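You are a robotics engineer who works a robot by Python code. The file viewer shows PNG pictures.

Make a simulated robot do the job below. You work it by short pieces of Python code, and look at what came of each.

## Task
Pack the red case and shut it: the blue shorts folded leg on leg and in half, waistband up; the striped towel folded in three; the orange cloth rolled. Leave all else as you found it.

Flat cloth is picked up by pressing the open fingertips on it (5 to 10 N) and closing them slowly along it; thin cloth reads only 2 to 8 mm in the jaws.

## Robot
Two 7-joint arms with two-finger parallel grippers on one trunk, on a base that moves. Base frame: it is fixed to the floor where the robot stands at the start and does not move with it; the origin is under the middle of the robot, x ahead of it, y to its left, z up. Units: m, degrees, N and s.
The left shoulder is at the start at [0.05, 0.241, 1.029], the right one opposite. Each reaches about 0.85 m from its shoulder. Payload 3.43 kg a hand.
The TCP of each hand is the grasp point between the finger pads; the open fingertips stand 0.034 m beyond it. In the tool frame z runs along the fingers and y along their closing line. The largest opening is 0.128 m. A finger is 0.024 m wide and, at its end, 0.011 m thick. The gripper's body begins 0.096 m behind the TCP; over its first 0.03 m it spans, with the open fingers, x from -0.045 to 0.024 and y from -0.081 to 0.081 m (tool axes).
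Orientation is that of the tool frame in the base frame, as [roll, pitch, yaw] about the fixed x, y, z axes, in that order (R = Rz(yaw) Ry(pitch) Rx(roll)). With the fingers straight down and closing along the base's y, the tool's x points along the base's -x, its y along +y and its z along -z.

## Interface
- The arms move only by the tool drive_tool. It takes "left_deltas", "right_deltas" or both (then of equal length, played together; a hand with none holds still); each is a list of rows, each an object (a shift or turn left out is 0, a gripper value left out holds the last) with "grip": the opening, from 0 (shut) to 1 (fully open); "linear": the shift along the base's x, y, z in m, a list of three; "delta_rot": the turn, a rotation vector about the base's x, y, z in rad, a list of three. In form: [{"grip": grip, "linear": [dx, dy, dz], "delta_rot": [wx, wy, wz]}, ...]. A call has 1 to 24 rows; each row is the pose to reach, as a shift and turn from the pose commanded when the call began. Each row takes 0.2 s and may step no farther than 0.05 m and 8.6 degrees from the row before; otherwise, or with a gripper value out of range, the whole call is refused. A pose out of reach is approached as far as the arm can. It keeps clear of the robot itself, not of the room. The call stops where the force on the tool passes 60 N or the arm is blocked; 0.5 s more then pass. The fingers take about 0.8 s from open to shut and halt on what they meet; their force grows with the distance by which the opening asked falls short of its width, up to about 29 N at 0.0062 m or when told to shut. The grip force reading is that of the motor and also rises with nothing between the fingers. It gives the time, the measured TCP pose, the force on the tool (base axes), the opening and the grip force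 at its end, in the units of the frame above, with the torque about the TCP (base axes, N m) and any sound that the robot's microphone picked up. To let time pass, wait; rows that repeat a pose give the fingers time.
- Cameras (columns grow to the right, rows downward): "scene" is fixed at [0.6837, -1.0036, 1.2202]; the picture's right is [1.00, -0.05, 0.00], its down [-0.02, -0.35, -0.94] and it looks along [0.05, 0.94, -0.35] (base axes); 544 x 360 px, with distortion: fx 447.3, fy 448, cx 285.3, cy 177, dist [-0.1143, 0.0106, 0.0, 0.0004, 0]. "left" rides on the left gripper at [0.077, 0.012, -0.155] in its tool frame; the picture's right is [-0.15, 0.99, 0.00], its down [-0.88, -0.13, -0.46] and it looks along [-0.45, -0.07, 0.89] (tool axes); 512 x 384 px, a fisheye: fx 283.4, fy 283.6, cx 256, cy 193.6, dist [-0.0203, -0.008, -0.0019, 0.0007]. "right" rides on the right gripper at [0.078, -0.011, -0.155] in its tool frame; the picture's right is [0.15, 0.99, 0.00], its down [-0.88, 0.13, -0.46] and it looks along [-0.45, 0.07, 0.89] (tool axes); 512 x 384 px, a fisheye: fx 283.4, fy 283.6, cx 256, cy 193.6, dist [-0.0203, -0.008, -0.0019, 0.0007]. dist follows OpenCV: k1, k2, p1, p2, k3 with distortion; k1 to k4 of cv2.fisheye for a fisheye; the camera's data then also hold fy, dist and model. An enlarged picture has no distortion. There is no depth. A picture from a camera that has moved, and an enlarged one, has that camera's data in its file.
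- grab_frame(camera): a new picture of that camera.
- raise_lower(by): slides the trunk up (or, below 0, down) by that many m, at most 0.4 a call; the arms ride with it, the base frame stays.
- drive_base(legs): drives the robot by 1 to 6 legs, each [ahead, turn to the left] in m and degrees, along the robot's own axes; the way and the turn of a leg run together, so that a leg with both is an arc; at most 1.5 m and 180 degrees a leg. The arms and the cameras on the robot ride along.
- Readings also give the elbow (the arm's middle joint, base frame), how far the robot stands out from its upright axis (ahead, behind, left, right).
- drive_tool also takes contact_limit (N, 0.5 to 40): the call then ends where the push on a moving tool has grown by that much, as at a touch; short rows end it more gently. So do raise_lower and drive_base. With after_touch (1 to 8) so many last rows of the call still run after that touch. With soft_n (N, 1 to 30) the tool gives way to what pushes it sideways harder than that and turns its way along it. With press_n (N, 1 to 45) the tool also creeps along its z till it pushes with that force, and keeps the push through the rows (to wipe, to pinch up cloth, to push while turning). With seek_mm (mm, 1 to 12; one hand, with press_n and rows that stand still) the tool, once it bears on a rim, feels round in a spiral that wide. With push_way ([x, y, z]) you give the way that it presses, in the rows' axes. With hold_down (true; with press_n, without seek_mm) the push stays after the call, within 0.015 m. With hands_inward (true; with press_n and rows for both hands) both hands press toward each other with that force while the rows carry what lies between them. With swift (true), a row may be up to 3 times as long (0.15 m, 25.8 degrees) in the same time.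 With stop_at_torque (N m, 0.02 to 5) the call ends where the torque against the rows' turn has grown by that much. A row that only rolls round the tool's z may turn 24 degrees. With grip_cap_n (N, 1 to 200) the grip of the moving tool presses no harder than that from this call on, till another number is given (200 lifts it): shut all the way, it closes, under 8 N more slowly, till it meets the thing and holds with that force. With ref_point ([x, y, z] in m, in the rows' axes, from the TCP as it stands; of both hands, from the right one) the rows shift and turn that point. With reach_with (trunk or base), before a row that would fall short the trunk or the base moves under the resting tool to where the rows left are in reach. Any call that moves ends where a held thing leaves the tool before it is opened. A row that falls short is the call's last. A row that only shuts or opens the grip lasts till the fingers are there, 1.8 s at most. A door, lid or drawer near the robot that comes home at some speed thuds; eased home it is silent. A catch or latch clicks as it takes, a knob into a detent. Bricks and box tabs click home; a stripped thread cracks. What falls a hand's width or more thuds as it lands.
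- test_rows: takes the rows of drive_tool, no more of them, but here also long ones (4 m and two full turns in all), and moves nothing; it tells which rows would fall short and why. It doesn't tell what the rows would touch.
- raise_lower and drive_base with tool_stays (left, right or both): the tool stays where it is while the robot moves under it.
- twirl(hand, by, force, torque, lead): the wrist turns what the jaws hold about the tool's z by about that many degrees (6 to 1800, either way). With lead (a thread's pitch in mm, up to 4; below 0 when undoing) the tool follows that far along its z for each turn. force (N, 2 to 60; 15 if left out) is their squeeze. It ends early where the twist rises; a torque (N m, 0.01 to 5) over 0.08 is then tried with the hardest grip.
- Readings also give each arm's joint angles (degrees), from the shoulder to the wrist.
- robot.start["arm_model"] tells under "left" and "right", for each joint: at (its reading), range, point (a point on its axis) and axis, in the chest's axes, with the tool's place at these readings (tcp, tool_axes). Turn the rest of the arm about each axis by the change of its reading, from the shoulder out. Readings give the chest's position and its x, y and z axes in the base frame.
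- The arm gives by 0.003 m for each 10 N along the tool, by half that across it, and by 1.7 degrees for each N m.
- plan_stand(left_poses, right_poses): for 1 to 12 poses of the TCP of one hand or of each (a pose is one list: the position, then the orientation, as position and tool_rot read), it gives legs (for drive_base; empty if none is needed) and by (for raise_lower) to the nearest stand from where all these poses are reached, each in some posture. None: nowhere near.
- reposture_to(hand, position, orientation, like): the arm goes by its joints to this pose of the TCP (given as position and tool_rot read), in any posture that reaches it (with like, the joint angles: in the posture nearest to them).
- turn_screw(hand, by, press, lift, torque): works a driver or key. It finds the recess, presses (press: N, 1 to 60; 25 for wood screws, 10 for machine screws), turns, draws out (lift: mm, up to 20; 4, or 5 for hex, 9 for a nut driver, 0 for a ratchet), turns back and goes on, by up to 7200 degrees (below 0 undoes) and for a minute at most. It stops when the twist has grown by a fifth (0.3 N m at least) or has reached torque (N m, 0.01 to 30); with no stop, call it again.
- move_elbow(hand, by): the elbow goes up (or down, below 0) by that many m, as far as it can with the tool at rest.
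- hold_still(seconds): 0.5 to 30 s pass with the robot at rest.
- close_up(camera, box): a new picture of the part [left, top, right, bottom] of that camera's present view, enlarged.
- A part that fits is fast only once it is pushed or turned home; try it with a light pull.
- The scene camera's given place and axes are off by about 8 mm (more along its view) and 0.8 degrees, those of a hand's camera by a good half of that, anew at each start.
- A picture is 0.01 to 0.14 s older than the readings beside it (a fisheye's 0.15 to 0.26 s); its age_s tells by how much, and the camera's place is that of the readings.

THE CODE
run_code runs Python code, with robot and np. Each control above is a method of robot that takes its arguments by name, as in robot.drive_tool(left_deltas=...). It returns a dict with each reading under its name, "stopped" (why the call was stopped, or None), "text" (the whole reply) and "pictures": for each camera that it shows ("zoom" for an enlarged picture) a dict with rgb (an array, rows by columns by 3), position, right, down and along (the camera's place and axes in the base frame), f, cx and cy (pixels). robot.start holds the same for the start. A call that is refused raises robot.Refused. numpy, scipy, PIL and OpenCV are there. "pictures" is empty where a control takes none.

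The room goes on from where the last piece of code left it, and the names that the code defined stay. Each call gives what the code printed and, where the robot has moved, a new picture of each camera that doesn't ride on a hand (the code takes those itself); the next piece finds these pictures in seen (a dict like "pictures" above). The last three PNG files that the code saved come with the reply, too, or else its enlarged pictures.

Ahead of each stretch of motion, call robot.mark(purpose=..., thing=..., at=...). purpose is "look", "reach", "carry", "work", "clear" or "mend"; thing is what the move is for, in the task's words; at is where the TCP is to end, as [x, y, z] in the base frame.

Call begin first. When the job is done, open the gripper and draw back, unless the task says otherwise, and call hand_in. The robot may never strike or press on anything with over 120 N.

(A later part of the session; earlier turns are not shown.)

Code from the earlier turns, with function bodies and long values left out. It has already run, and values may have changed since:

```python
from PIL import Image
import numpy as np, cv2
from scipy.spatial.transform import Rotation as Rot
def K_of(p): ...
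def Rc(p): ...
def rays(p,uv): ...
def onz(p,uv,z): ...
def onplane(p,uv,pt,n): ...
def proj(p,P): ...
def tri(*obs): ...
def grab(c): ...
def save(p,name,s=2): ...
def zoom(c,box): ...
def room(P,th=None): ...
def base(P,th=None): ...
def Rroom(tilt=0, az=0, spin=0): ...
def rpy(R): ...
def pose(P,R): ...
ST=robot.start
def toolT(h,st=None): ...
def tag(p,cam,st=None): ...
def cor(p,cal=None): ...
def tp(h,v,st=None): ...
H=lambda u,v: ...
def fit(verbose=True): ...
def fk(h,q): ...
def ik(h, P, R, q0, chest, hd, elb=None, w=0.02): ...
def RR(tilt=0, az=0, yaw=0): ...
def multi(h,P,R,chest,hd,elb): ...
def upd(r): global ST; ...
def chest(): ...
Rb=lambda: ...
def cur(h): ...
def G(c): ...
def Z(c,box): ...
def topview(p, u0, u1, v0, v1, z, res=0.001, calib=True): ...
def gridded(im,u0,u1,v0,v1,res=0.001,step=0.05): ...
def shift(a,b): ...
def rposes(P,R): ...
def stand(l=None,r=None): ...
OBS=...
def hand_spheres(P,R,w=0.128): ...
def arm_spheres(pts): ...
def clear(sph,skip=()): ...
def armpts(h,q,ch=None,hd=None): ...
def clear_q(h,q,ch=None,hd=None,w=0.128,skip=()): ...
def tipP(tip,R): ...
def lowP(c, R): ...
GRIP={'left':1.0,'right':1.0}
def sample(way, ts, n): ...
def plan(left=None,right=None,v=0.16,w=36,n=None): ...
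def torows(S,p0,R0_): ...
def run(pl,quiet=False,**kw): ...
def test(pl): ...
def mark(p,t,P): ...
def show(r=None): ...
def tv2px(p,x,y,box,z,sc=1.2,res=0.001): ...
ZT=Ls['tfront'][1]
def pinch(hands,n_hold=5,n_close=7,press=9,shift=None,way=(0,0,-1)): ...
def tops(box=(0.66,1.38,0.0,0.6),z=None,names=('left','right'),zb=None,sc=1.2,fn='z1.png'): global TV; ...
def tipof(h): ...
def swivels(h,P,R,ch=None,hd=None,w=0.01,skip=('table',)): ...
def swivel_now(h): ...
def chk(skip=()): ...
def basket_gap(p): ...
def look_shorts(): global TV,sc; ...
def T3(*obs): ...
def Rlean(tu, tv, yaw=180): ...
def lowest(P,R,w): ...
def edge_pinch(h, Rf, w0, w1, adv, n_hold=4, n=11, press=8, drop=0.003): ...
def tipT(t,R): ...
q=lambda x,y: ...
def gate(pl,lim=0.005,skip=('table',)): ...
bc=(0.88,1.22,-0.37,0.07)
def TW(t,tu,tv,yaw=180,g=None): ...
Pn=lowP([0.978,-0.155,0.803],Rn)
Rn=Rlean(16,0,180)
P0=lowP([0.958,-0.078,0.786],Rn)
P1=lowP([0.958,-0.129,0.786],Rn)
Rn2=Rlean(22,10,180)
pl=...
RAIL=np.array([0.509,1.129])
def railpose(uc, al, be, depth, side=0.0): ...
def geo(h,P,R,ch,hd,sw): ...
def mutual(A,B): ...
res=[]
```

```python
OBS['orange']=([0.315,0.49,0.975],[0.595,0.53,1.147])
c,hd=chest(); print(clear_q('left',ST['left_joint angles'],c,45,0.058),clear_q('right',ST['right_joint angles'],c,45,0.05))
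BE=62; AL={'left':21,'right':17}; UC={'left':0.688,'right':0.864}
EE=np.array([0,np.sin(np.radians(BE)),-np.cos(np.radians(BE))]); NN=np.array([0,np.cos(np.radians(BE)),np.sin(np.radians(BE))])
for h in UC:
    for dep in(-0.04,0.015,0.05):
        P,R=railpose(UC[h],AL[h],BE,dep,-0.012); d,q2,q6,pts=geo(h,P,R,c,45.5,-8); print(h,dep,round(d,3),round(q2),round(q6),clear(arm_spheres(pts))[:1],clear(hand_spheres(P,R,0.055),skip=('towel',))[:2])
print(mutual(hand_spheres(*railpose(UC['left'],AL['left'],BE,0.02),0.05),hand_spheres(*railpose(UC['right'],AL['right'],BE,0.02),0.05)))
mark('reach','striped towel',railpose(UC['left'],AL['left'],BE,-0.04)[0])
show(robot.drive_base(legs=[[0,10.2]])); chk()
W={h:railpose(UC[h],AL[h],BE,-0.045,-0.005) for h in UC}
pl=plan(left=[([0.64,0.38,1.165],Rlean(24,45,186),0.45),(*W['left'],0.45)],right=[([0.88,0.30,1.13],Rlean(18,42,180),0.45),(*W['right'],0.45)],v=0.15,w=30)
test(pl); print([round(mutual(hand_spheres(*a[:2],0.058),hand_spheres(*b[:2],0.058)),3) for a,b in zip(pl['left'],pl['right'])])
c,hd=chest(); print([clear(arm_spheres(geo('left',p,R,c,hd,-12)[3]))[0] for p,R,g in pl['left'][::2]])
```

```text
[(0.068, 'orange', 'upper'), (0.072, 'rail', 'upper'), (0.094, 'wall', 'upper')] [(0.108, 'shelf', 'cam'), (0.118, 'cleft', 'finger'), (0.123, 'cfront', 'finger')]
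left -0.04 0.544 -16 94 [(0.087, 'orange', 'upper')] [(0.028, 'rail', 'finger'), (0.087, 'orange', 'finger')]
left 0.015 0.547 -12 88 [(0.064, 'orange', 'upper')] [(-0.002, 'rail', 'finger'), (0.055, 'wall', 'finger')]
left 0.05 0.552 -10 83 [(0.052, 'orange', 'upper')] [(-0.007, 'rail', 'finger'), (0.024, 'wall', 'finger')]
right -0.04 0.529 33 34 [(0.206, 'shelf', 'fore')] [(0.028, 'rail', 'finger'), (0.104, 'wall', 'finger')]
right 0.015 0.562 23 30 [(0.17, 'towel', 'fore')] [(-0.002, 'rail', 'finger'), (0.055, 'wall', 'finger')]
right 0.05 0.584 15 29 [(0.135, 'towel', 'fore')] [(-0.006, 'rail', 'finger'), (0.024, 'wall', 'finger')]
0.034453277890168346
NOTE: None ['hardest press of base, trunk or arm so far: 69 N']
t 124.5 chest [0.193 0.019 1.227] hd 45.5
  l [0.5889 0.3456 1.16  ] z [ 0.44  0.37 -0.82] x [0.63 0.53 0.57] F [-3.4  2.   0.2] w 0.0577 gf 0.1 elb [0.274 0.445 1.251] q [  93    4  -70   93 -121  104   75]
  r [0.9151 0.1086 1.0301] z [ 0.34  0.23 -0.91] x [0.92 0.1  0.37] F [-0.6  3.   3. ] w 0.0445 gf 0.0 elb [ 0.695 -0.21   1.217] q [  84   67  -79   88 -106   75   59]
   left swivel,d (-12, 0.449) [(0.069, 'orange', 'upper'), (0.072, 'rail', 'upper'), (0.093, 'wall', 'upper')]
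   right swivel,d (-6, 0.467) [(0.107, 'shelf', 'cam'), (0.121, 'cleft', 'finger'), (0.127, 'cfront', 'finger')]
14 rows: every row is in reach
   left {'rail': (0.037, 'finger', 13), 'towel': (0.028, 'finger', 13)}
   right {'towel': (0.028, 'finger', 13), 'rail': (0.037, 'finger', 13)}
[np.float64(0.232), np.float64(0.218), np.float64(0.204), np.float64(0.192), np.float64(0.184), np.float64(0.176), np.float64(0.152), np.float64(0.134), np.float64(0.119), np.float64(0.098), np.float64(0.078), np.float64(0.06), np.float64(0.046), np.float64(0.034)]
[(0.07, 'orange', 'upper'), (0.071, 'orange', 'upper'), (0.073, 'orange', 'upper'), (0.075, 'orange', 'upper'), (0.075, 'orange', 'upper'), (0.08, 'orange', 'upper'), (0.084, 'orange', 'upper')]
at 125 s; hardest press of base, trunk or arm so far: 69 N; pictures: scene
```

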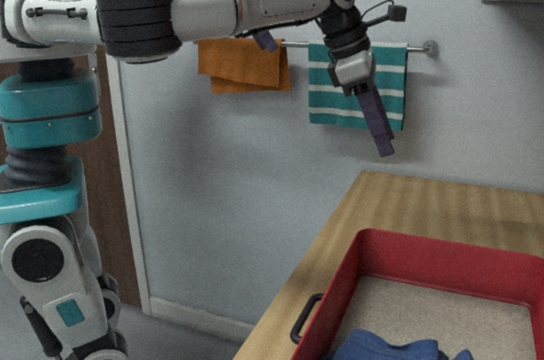

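```python
if gate(pl):
    mark('reach','striped towel',W['left'][0]); r=run(pl); chk()
    zl5=Z('left',[110,60,400,300]); zr5=Z('right',[110,60,400,300])
    def overlay(p,pts,s=2,col=(255,255,0)):
        im=np.array(Image.fromarray(p['rgb']).resize((int(p['rgb'].shape[1]*s),int(p['rgb'].shape[0]*s)),Image.LANCZOS))
        for u in proj(cor(p),base(pts)): cv2.circle(im,(int((u[0]+.5)*s),int((u[1]+.5)*s)),2,col,-1)
        return im
    rl=np.array([[u,RAIL[0],RAIL[1]] for u in np.arange(0.58,0.96,0.01)])
    save(overlay(zl5,rl),'z1.png',1); save(overlay(zr5,rl),'z2.png',1)
    sc=Z('scene',[280,0,460,140]); save(overlay(sc,rl),'z3.png',1)
```

```text
NOTE: None ["left joints allow a turn about the tool's z of: [80.0, -160.0]", "right joints allow a turn about the tool's z of: [90.0, -260.0]", 'hardest press of base, trunk or arm so far: 69 N']
t 127.9 chest [0.193 0.019 1.226] hd 45.5
  l [0.6836 0.4383 1.1604] z [ 0.36  0.82 -0.44] x [ 0.93 -0.31  0.17] F [-3.5  2.6 -0.3] w 0.0577 gf 0.2 elb [0.324 0.362 1.3  ] q [ 105  -14 -104   62 -132   89   20]
  r [0.8598 0.438  1.1611] z [ 0.29  0.84 -0.45] x [ 0.96 -0.25  0.14] F [-1.9  1.   2.6] w 0.0573 gf 0.0 elb [ 0.699 -0.039  1.2  ] q [  83   35  -68   68 -109   41   88]
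   left swivel,d (23, 0.545) [(0.028, 'towel', 'finger'), (0.037, 'rail', 'finger'), (0.091, 'orange', 'finger')]
   right swivel,d (-18, 0.529) [(0.027, 'towel', 'finger'), (0.036, 'rail', 'finger'), (0.104, 'wall', 'finger')]
at 128 s; hardest press of base, trunk or arm so far: 69 N; pictures: scene, z1.png, z2.png, z3.png
```

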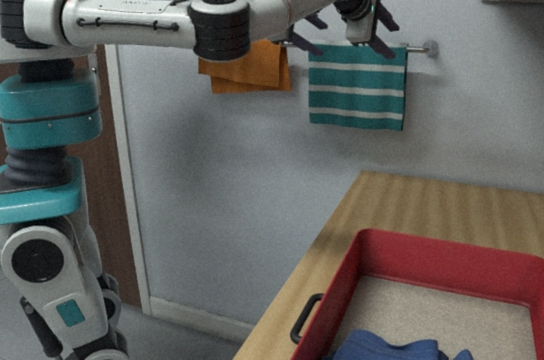

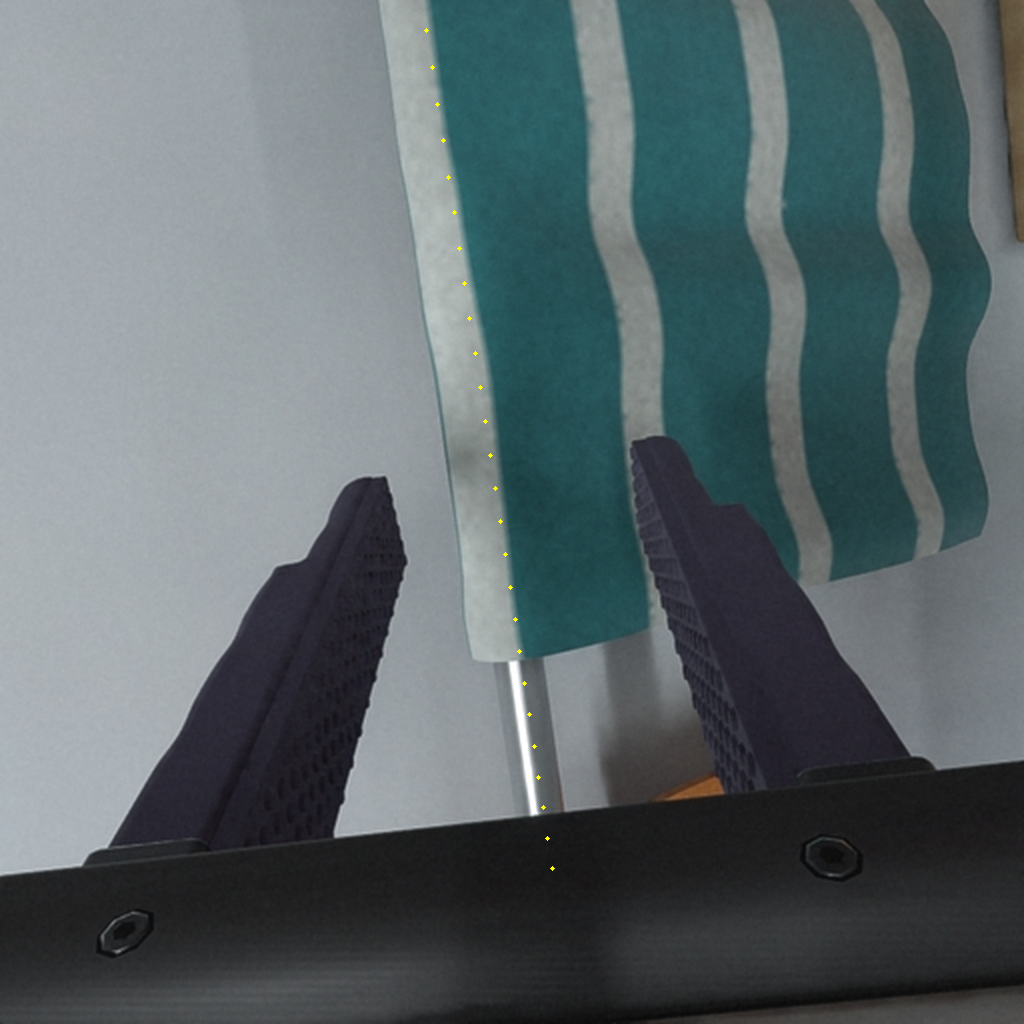

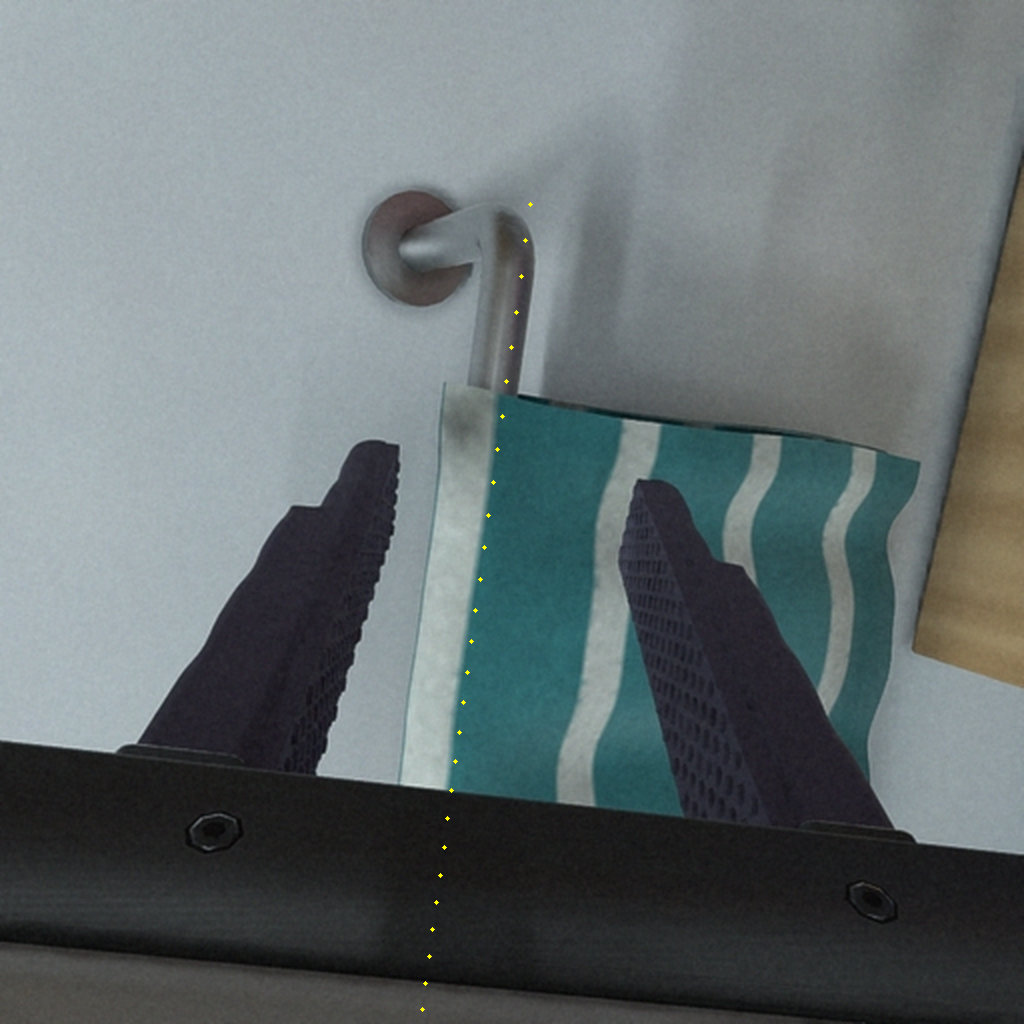

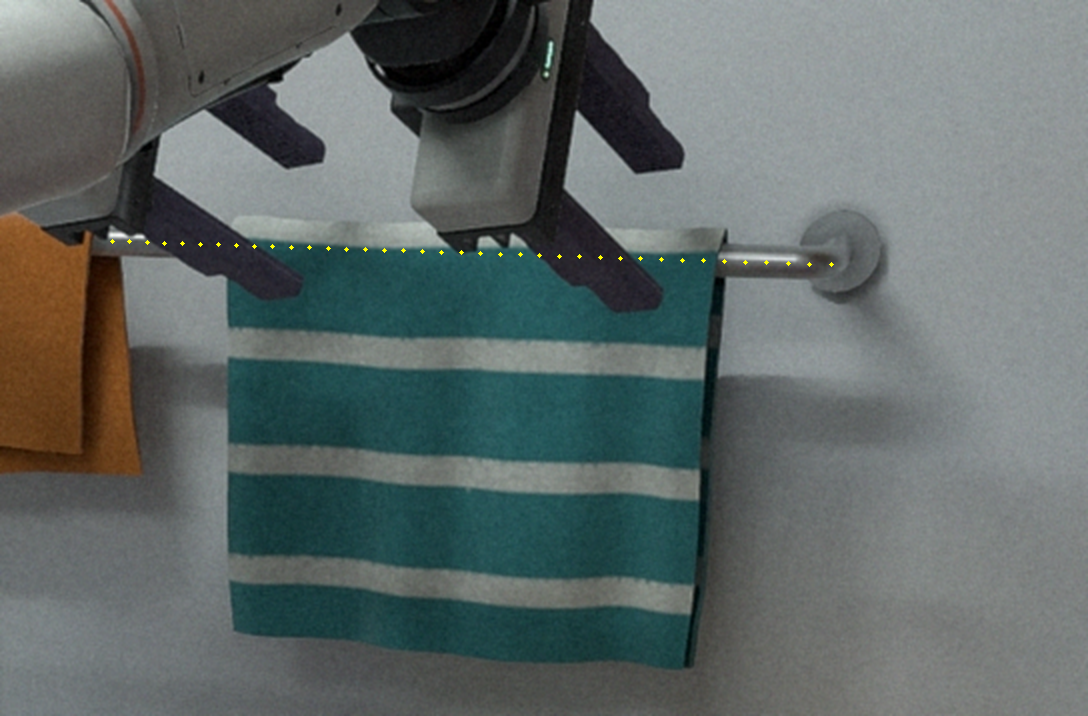

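```python
nv=base([0,1,0])[0]
def onv(p,uvs,v): return room(onplane(cor(p),uvs,base([0,v,0])[0],nv))
print('left edge',onv(sc,[H(232,241),H(230,328),H(230,357),H(230,445),H(230,473),H(230,554),H(231,580),H(234,630)],0.503)[:,2])
print('right edge',onv(sc,[H(715,253),H(705,348),H(703,380),H(700,470),H(699,500),H(693,586),H(692,614),H(685,667)],0.499)[:,2])
RAIL=np.array([0.510,1.1305])
w=0.058
W={h:railpose(UC[h],AL[h],BE,0.013,-w/2+0.018) for h in UC}
pl=plan(left=[(*W['left'],w/0.128)],right=[(*W['right'],w/0.128)],v=0.07)
mark('reach','striped towel',W['left'][0]); r=run(pl,quiet=True)
def railco(h):
    p,R=cur(h); t=p+0.034*R[:,2]-np.array([0,*RAIL]); w=ST[h+'_grip_width']; return 'depth %.4f upper pad %.4f lower pad %.4f'%(t@EE,t@NN+w/2,t@NN-w/2), 'Fn %.1f'%(room(ST[h+'_force'])[0]@NN)
for h in UC: print(railco(h))
def stroke(hands,way,d,press,n_hold=4,n=7):
    kw={}
    for h in hands:
        kw[h+'_deltas']=[{'linear':[0,0,0],'grip':GRIP[h]}]*n_hold+[{'linear':[float(x) for x in Rb()@np.array(d)*(i+1)/n],'grip':GRIP[h]} for i in range(n)]
    r=robot.drive_tool(press_n=press,push_way=[float(x) for x in Rb()@np.array(way,float)],**kw); show(r); return r
if not r['stopped']:
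    mark('work','striped towel',W['left'][0]+EE*0.036)
    r=stroke(['left','right'],-NN,EE*0.036,7)
    for h in UC: print(railco(h))
    sc=Z('scene',[280,0,460,160]); save(sc,'z3.png',2)
    save(Z('left',[110,60,400,300]),'z1.png',1.5); save(Z('right',[110,60,400,300]),'z2.png',1.5)
```

```text
left edge [1.1314 1.087  1.072  1.0255 1.0104 0.9661 0.9516 0.9236]
right edge [1.1333 1.0885 1.0731 1.0291 1.0142 0.9704 0.9559 0.9279]
('depth 0.0137 upper pad 0.0180 lower pad -0.0397', 'Fn 1.1')
('depth 0.0136 upper pad 0.0174 lower pad -0.0399', 'Fn 2.4')
NOTE: None ["left joints allow a turn about the tool's z of: [200.0, -160.0]", "right joints allow a turn about the tool's z of: [100.0, -250.0]", 'hardest press of base, trunk or arm so far: 69 N']
t 132.3 chest [0.192 0.019 1.226] hd 45.5
  l [0.6826 0.5168 1.1083] z [ 0.36  0.83 -0.43] x [ 0.93 -0.31  0.17] F [-3.9  4.8  6.8] w 0.0585 gf 3.0 elb [0.313 0.394 1.268] q [  99   -8 -110   59 -137   80   20]
  r [0.8586 0.5162 1.1085] z [ 0.29  0.85 -0.44] x [ 0.96 -0.26  0.13] F [-1.7  4.   5.9] w 0.0581 gf 2.8 elb [0.662 0.046 1.185] q [  81   17  -68   43 -106   33   76]
('depth 0.0482 upper pad 0.0132 lower pad -0.0453', 'Fn 8.3')
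('depth 0.0484 upper pad 0.0127 lower pad -0.0454', 'Fn 7.1')
at 134 s; hardest press of base, trunk or arm so far: 69 N; pictures: scene, z3.png, z1.png, z2.png
```

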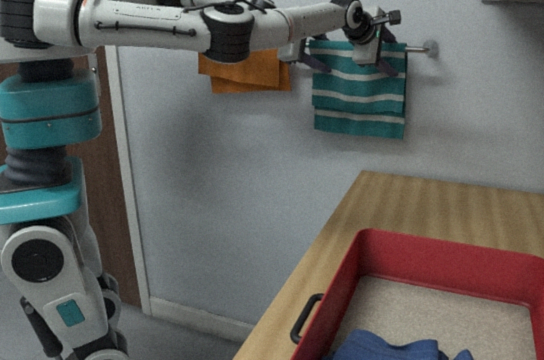

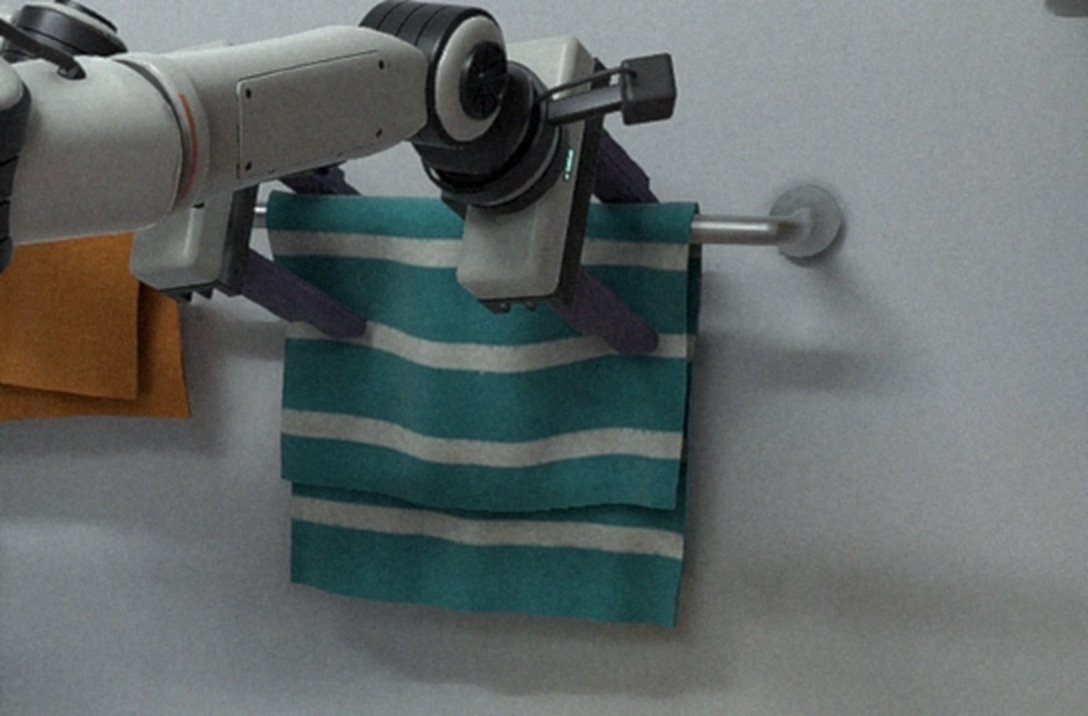

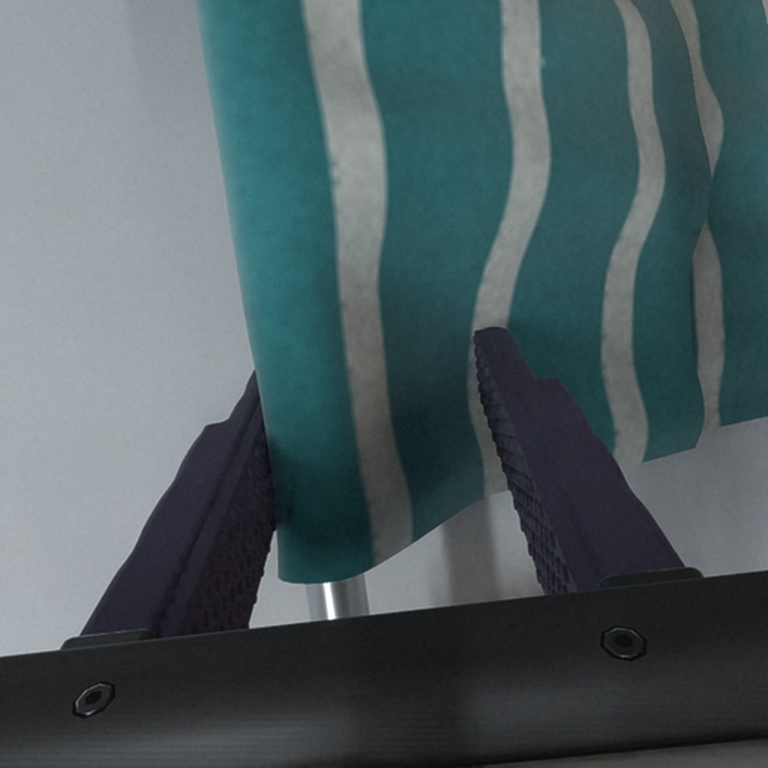

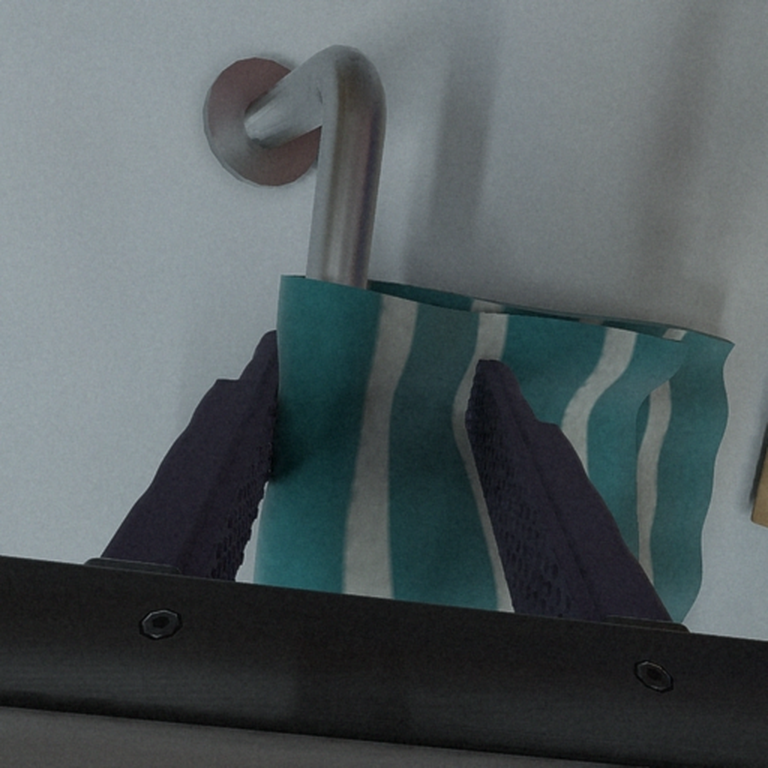

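```python
w=0.042
W={h:railpose(UC[h],AL[h],BE,0.048,w/2-0.0165) for h in UC}
pl=plan(left=[(*W['left'],w/0.128)],right=[(*W['right'],w/0.128)],v=0.04)
mark('work','striped towel',W['left'][0]-EE*0.034); r=run(pl,quiet=True)
for h in UC: print(railco(h))
if not r['stopped']:
    r=stroke(['left','right'],NN,-EE*0.033,5)
    for h in UC: print(railco(h))
    sc=Z('scene',[280,10,460,170]); save(sc,'z3.png',2)
    save(Z('left',[150,100,360,280]),'z1.png',1.5); save(Z('right',[150,100,360,280]),'z2.png',1.5)
```

```text
NOTE: stopped in row 3 (left hand): the held thing left the tool; the commanded pose is now the measured one ["left joints allow a turn about the tool's z of: [190.0, -170.0]", "right joints allow a turn about the tool's z of: [100.0, -240.0]", 'hardest press of base, trunk or arm so far: 69 N', 'stopped in row 3 (left hand): the held thing left the tool; the commanded pose is now the measured one']
t 135.3 chest [0.193 0.019 1.226] hd 45.5
  l [0.6845 0.5257 1.123 ] z [ 0.36  0.82 -0.44] x [ 0.93 -0.32  0.16] F [-3.3  2.7 -0.4] w 0.0417 gf 0.0 elb [0.31  0.396 1.276] q [ 101   -8 -108   58 -135   79   17]
  r [0.8622 0.525  1.1243] z [ 0.29  0.84 -0.45] x [ 0.96 -0.26  0.14] F [-1.6 -0.1  2.2] w 0.0425 gf 0.2 elb [0.654 0.062 1.199] q [  84   14  -67   37 -103   35   72]
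('depth 0.0491 upper pad 0.0214 lower pad -0.0203', 'Fn 0.9')
('depth 0.0487 upper pad 0.0226 lower pad -0.0199', 'Fn 1.9')
at 135 s; hardest press of base, trunk or arm so far: 69 N; pictures: scene
```

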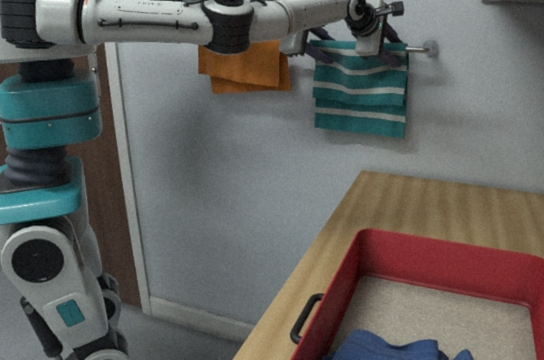

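```python
save(Z('right',[150,100,360,280]),'z1.png',1.5)
r=stroke(['left','right'],NN,-EE*0.034,5,n_hold=5)
for h in UC: print(railco(h))
sc=Z('scene',[280,10,460,170]); save(sc,'z3.png',2)
save(np.hstack([Z('left',[150,100,360,280])['rgb'],Z('right',[150,100,360,280])['rgb']]),'z2.png',1.5)
```

```text
NOTE: None ["left joints allow a turn about the tool's z of: [190.0, -170.0]", "right joints allow a turn about the tool's z of: [100.0, -250.0]", 'hardest press of base, trunk or arm so far: 69 N']
t 141.6 chest [0.194 0.02  1.226] hd 45.5
  l [0.6858 0.5013 1.1496] z [ 0.36  0.82 -0.45] x [ 0.93 -0.32  0.16] F [-3.4 -1.  -6.1] w 0.0429 gf 3.2 elb [0.312 0.388 1.292] q [ 104   -9 -106   59 -133   82   16]
  r [0.8637 0.501  1.15  ] z [ 0.29  0.84 -0.46] x [ 0.96 -0.26  0.14] F [-0.7 -1.5 -5.5] w 0.0437 gf 4.1 elb [0.673 0.032 1.207] q [  85   20  -68   47 -106   39   79]
('depth 0.0150 upper pad 0.0338 lower pad -0.0091', 'Fn -5.8')
('depth 0.0154 upper pad 0.0344 lower pad -0.0093', 'Fn -5.6')
at 143 s; hardest press of base, trunk or arm so far: 69 N; pictures: scene, z1.png, z3.png, z2.png
```

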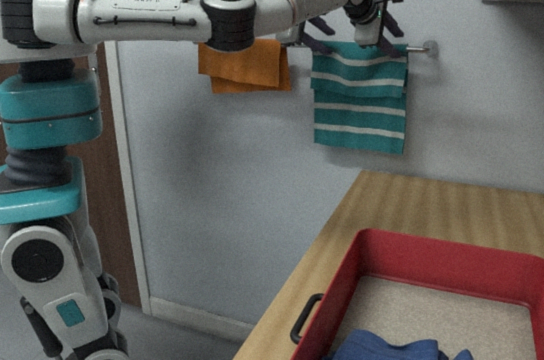

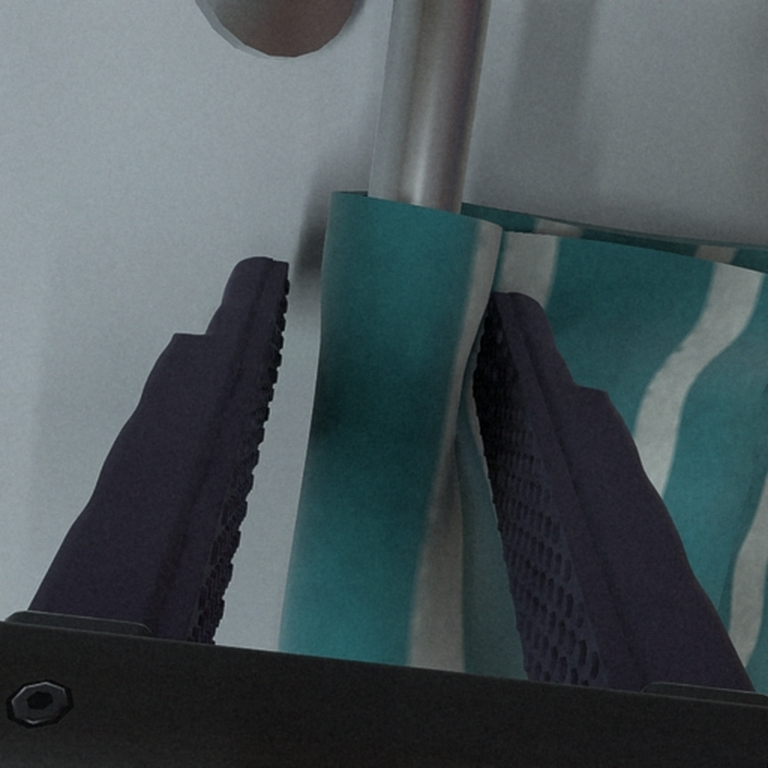

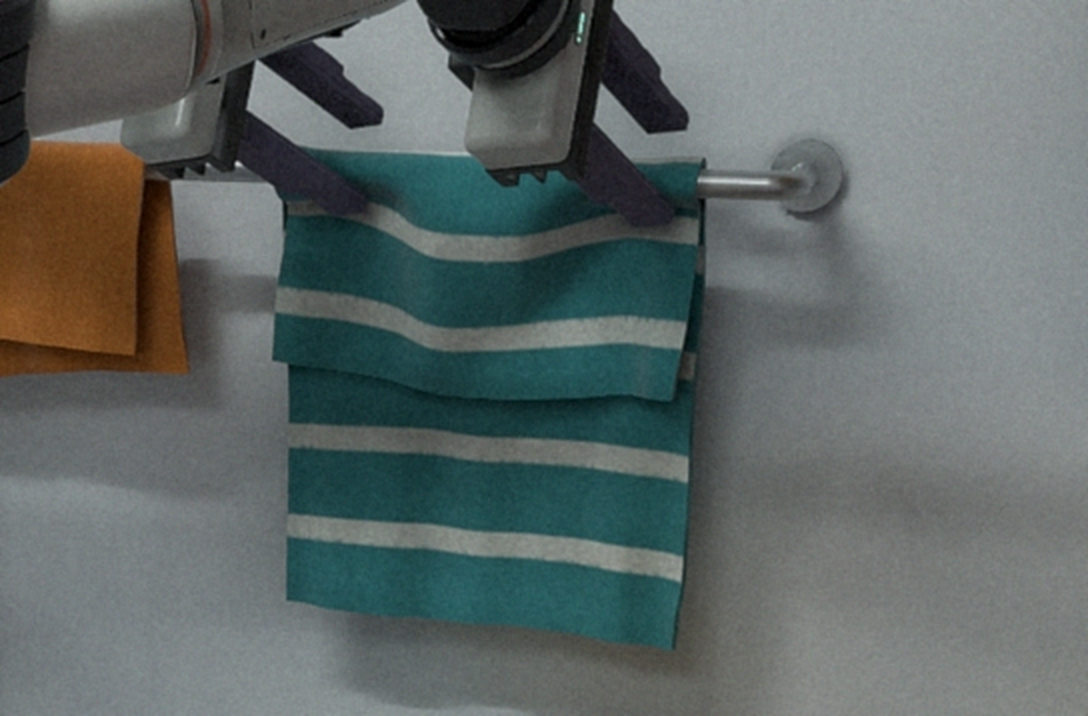

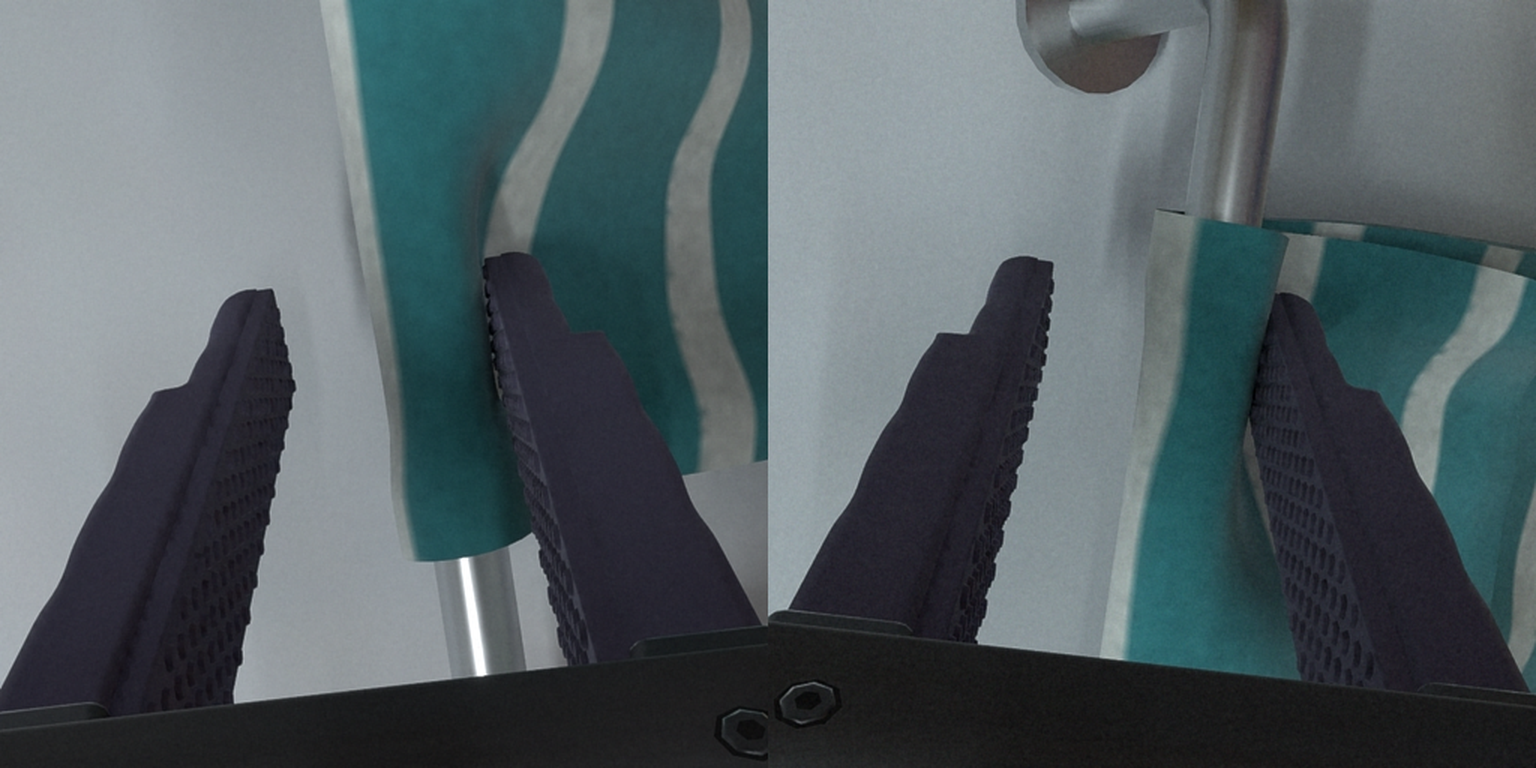

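```python
W={h:railpose(UC[h],AL[h],BE,0.015,0.0022) for h in UC}
pl=plan(left=[(*W['left'],0.17)],right=[(*W['right'],0.17)],n=4)
for h in pl: pl[h].append((pl[h][-1][0],pl[h][-1][1],0.0))
mark('reach','striped towel',W['left'][0]); r=run(pl,grip_cap_n=15)
for h in UC: print(railco(h))
if not r['stopped']:
    pl=plan(left=[(W['left'][0]-EE*0.04,None,0)],right=[(W['right'][0]-EE*0.04,None,0)],n=10)
    mark('carry','striped towel',pl['left'][-1][0]); r=run(pl)
for h in UC: print(railco(h))
sc=Z('scene',[280,10,460,170]); save(sc,'z3.png',2)
save(np.hstack([Z('left',[150,100,360,280])['rgb'],Z('right',[150,100,360,280])['rgb']]),'z2.png',1.5)
```

```text
NOTE: None ["left joints allow a turn about the tool's z of: [190.0, -170.0]", "right joints allow a turn about the tool's z of: [100.0, -250.0]", 'hardest press of base, trunk or arm so far: 69 N']
t 145.6 chest [0.194 0.019 1.226] hd 45.5
  l [0.6835 0.4959 1.1401] z [ 0.36  0.83 -0.44] x [ 0.93 -0.31  0.17] F [-2.7  1.2  0.5] w 0.0211 gf 13.8 elb [0.313 0.387 1.288] q [ 103   -9 -107   60 -134   83   18]
  r [0.8603 0.4943 1.1409] z [ 0.3   0.84 -0.45] x [ 0.96 -0.26  0.14] F [-2.7 -5.2 -0.1] w 0.0211 gf 14.4 elb [0.678 0.02  1.198] q [  83   23  -69   52 -108   37   82]
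('depth 0.0148 upper pad 0.0124 lower pad -0.0087', 'Fn 1.0')
('depth 0.0138 upper pad 0.0123 lower pad -0.0088', 'Fn -2.5')
NOTE: stopped in row 8 (right hand): the held thing left the tool; the commanded pose is now the measured one ["left joints allow a turn about the tool's z of: [140.0, -170.0]", "right joints allow a turn about the tool's z of: [90.0, -260.0]", 'hardest press of base, trunk or arm so far: 69 N', 'stopped in row 8 (right hand): the held thing left the tool; the commanded pose is now the measured one']
t 148.1 chest [0.193 0.019 1.226] hd 45.5
  l [0.6828 0.4689 1.1582] z [ 0.36  0.83 -0.43] x [ 0.93 -0.32  0.17] F [-2.3  2.7  1.5] w 0.0039 gf 13.3 elb [0.318 0.375 1.298] q [ 105  -12 -106   61 -132   86   18]
  r [0.8584 0.4696 1.1581] z [ 0.29  0.85 -0.44] x [ 0.96 -0.26  0.14] F [-1.9  1.2  1.6] w 0.0 gf 2.2 elb [ 0.691 -0.008  1.2  ] q [  83   29  -68   60 -109   39   86]
('depth -0.0175 upper pad 0.0073 lower pad 0.0034', 'Fn 2.6')
('depth -0.0161 upper pad 0.0057 lower pad 0.0057', 'Fn 2.0')
at 150 s; hardest press of base, trunk or arm so far: 69 N; pictures: scene, z3.png, z2.png
```

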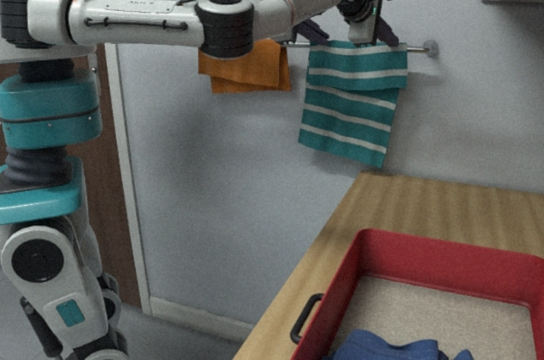

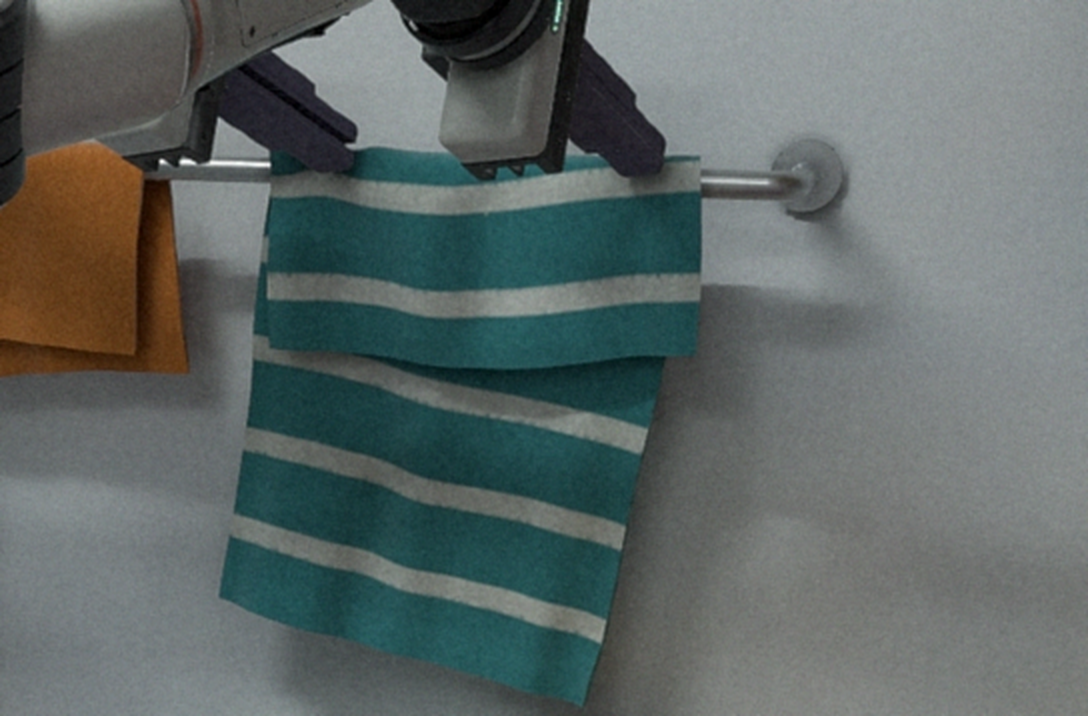

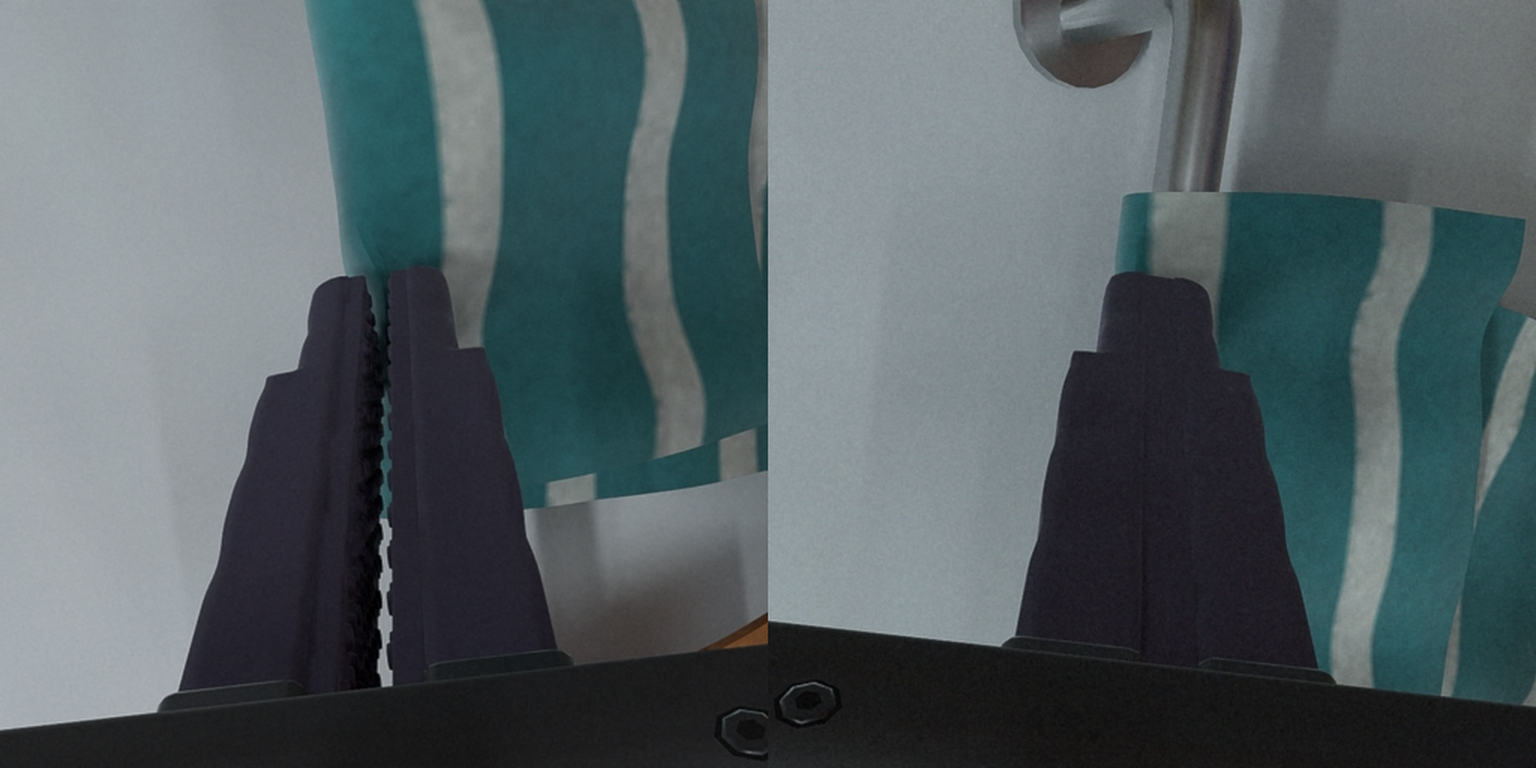

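```python
zr6=Z('right',[130,40,400,260]); save(overlay(zr6,np.array([[u,RAIL[0]+0.001,RAIL[1]+0.002] for u in np.arange(0.8,0.96,0.01)])),'z1.png',1)
print('mount centre by scene',onv(sc,[H(811,176)],0.585))
print('front right',onv(sc,[H(700,157),H(700,192),H(699,272),H(698,300),H(696,355)],0.497)[:,[0,2]])
print('front left',onv(sc,[H(271,172),H(270,198),H(268,273),H(268,299),H(269,349)],0.49)[:,[0,2]])
print('back hem',onv(sc,[H(220,597),H(584,705)],0.52))
save(Z('scene',[395,25,450,70]),'z2.png',1.5)
```

```text
mount centre by scene [[0.9511 0.585  1.129 ]]
front right [[0.898  1.1441]
 [0.8998 1.1258]
 [0.9034 1.0832]
 [0.9044 1.068 ]
 [0.9062 1.0378]]
front left [[0.6554 1.1294]
 [0.6551 1.1147]
 [0.6548 1.0715]
 [0.6551 1.0563]
 [0.6564 1.0267]]
back hem [[0.6161 0.52   0.8579]
 [0.8572 0.52   0.8146]]
at 150 s; hardest press of base, trunk or arm so far: 69 N; pictures: z1.png, z2.png
```

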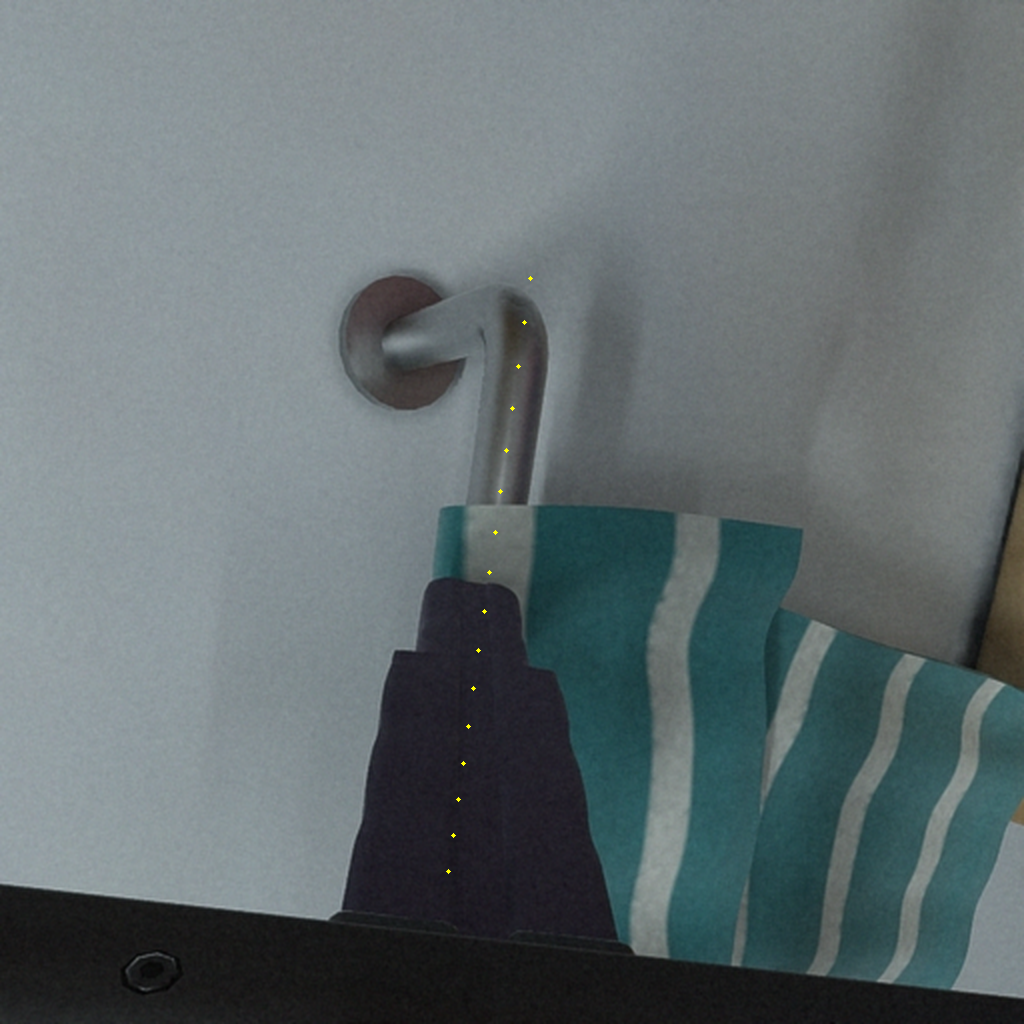

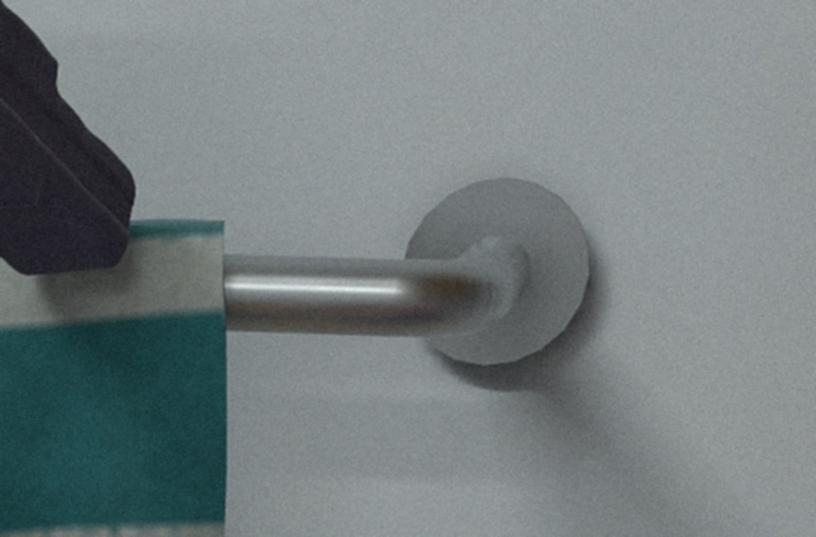

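```python
X,e=T3((zr6,H(403,343)),(sc,H(811,176))); print('mount face',X,e)
RAIL=np.array([0.511,1.1322])
OBS['wall']=([-1,max(0.586,X[1]+0.003),0],[2,1,3])
w=0.040
Wa=railpose(0.868,17,BE,-0.018,-w/2+0.018); Wb=railpose(0.868,17,BE,0.062,-w/2+0.016)
c,hd=chest(); print(geo('right',*Wb,c,hd,-18)[:3],clear(hand_spheres(*Wb,w),skip=('towel','rail')))
pl=plan(right=[(*Wa,w/0.128),(*Wb,w/0.128)],v=0.06)
if gate(pl,lim=0.004,skip=('table','towel','rail')):
    mark('mend','striped towel',Wb[0]); r=run(pl,grip_cap_n=200); print(railco('right'),railco('left'))
    sc=Z('scene',[280,10,460,170]); save(sc,'z3.png',2)
    save(Z('right',[130,60,400,280]),'z2.png',1.6)
```

```text
mount face [0.9487 0.5947 1.127 ] [0.0022, 0.0022]
(np.float64(0.5990654419906831), np.float64(7.754977245611242), np.float64(31.668809973636222)) [(0.019, 'wall', 'finger'), (0.148, 'shelf', 'cam'), (0.197, 'orange', 'body')]
NOTE: None ["right joints allow a turn about the tool's z of: [110.0, -240.0]", 'hardest press of base, trunk or arm so far: 69 N']
t 152.6 chest [0.193 0.019 1.226] hd 45.5
  l [0.6828 0.4688 1.1585] z [ 0.36  0.83 -0.43] x [ 0.93 -0.32  0.17] F [-1.8  2.8  2.1] w 0.0039 gf 13.1 elb [0.318 0.375 1.298] q [ 105  -12 -106   61 -132   86   18]
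  r [0.8633 0.5355 1.1149] z [ 0.29  0.85 -0.45] x [ 0.96 -0.26  0.13] F [-2.   1.4  1.2] w 0.0402 gf 0.1 elb [0.641 0.078 1.198] q [  83   10  -65   30 -101   34   66]
('depth 0.0622 upper pad 0.0163 lower pad -0.0239', 'Fn 1.7') ('depth -0.0179 upper pad 0.0056 lower pad 0.0017', 'Fn 3.2')
at 154 s; hardest press of base, trunk or arm so far: 69 N; pictures: scene, z3.png, z2.png
```

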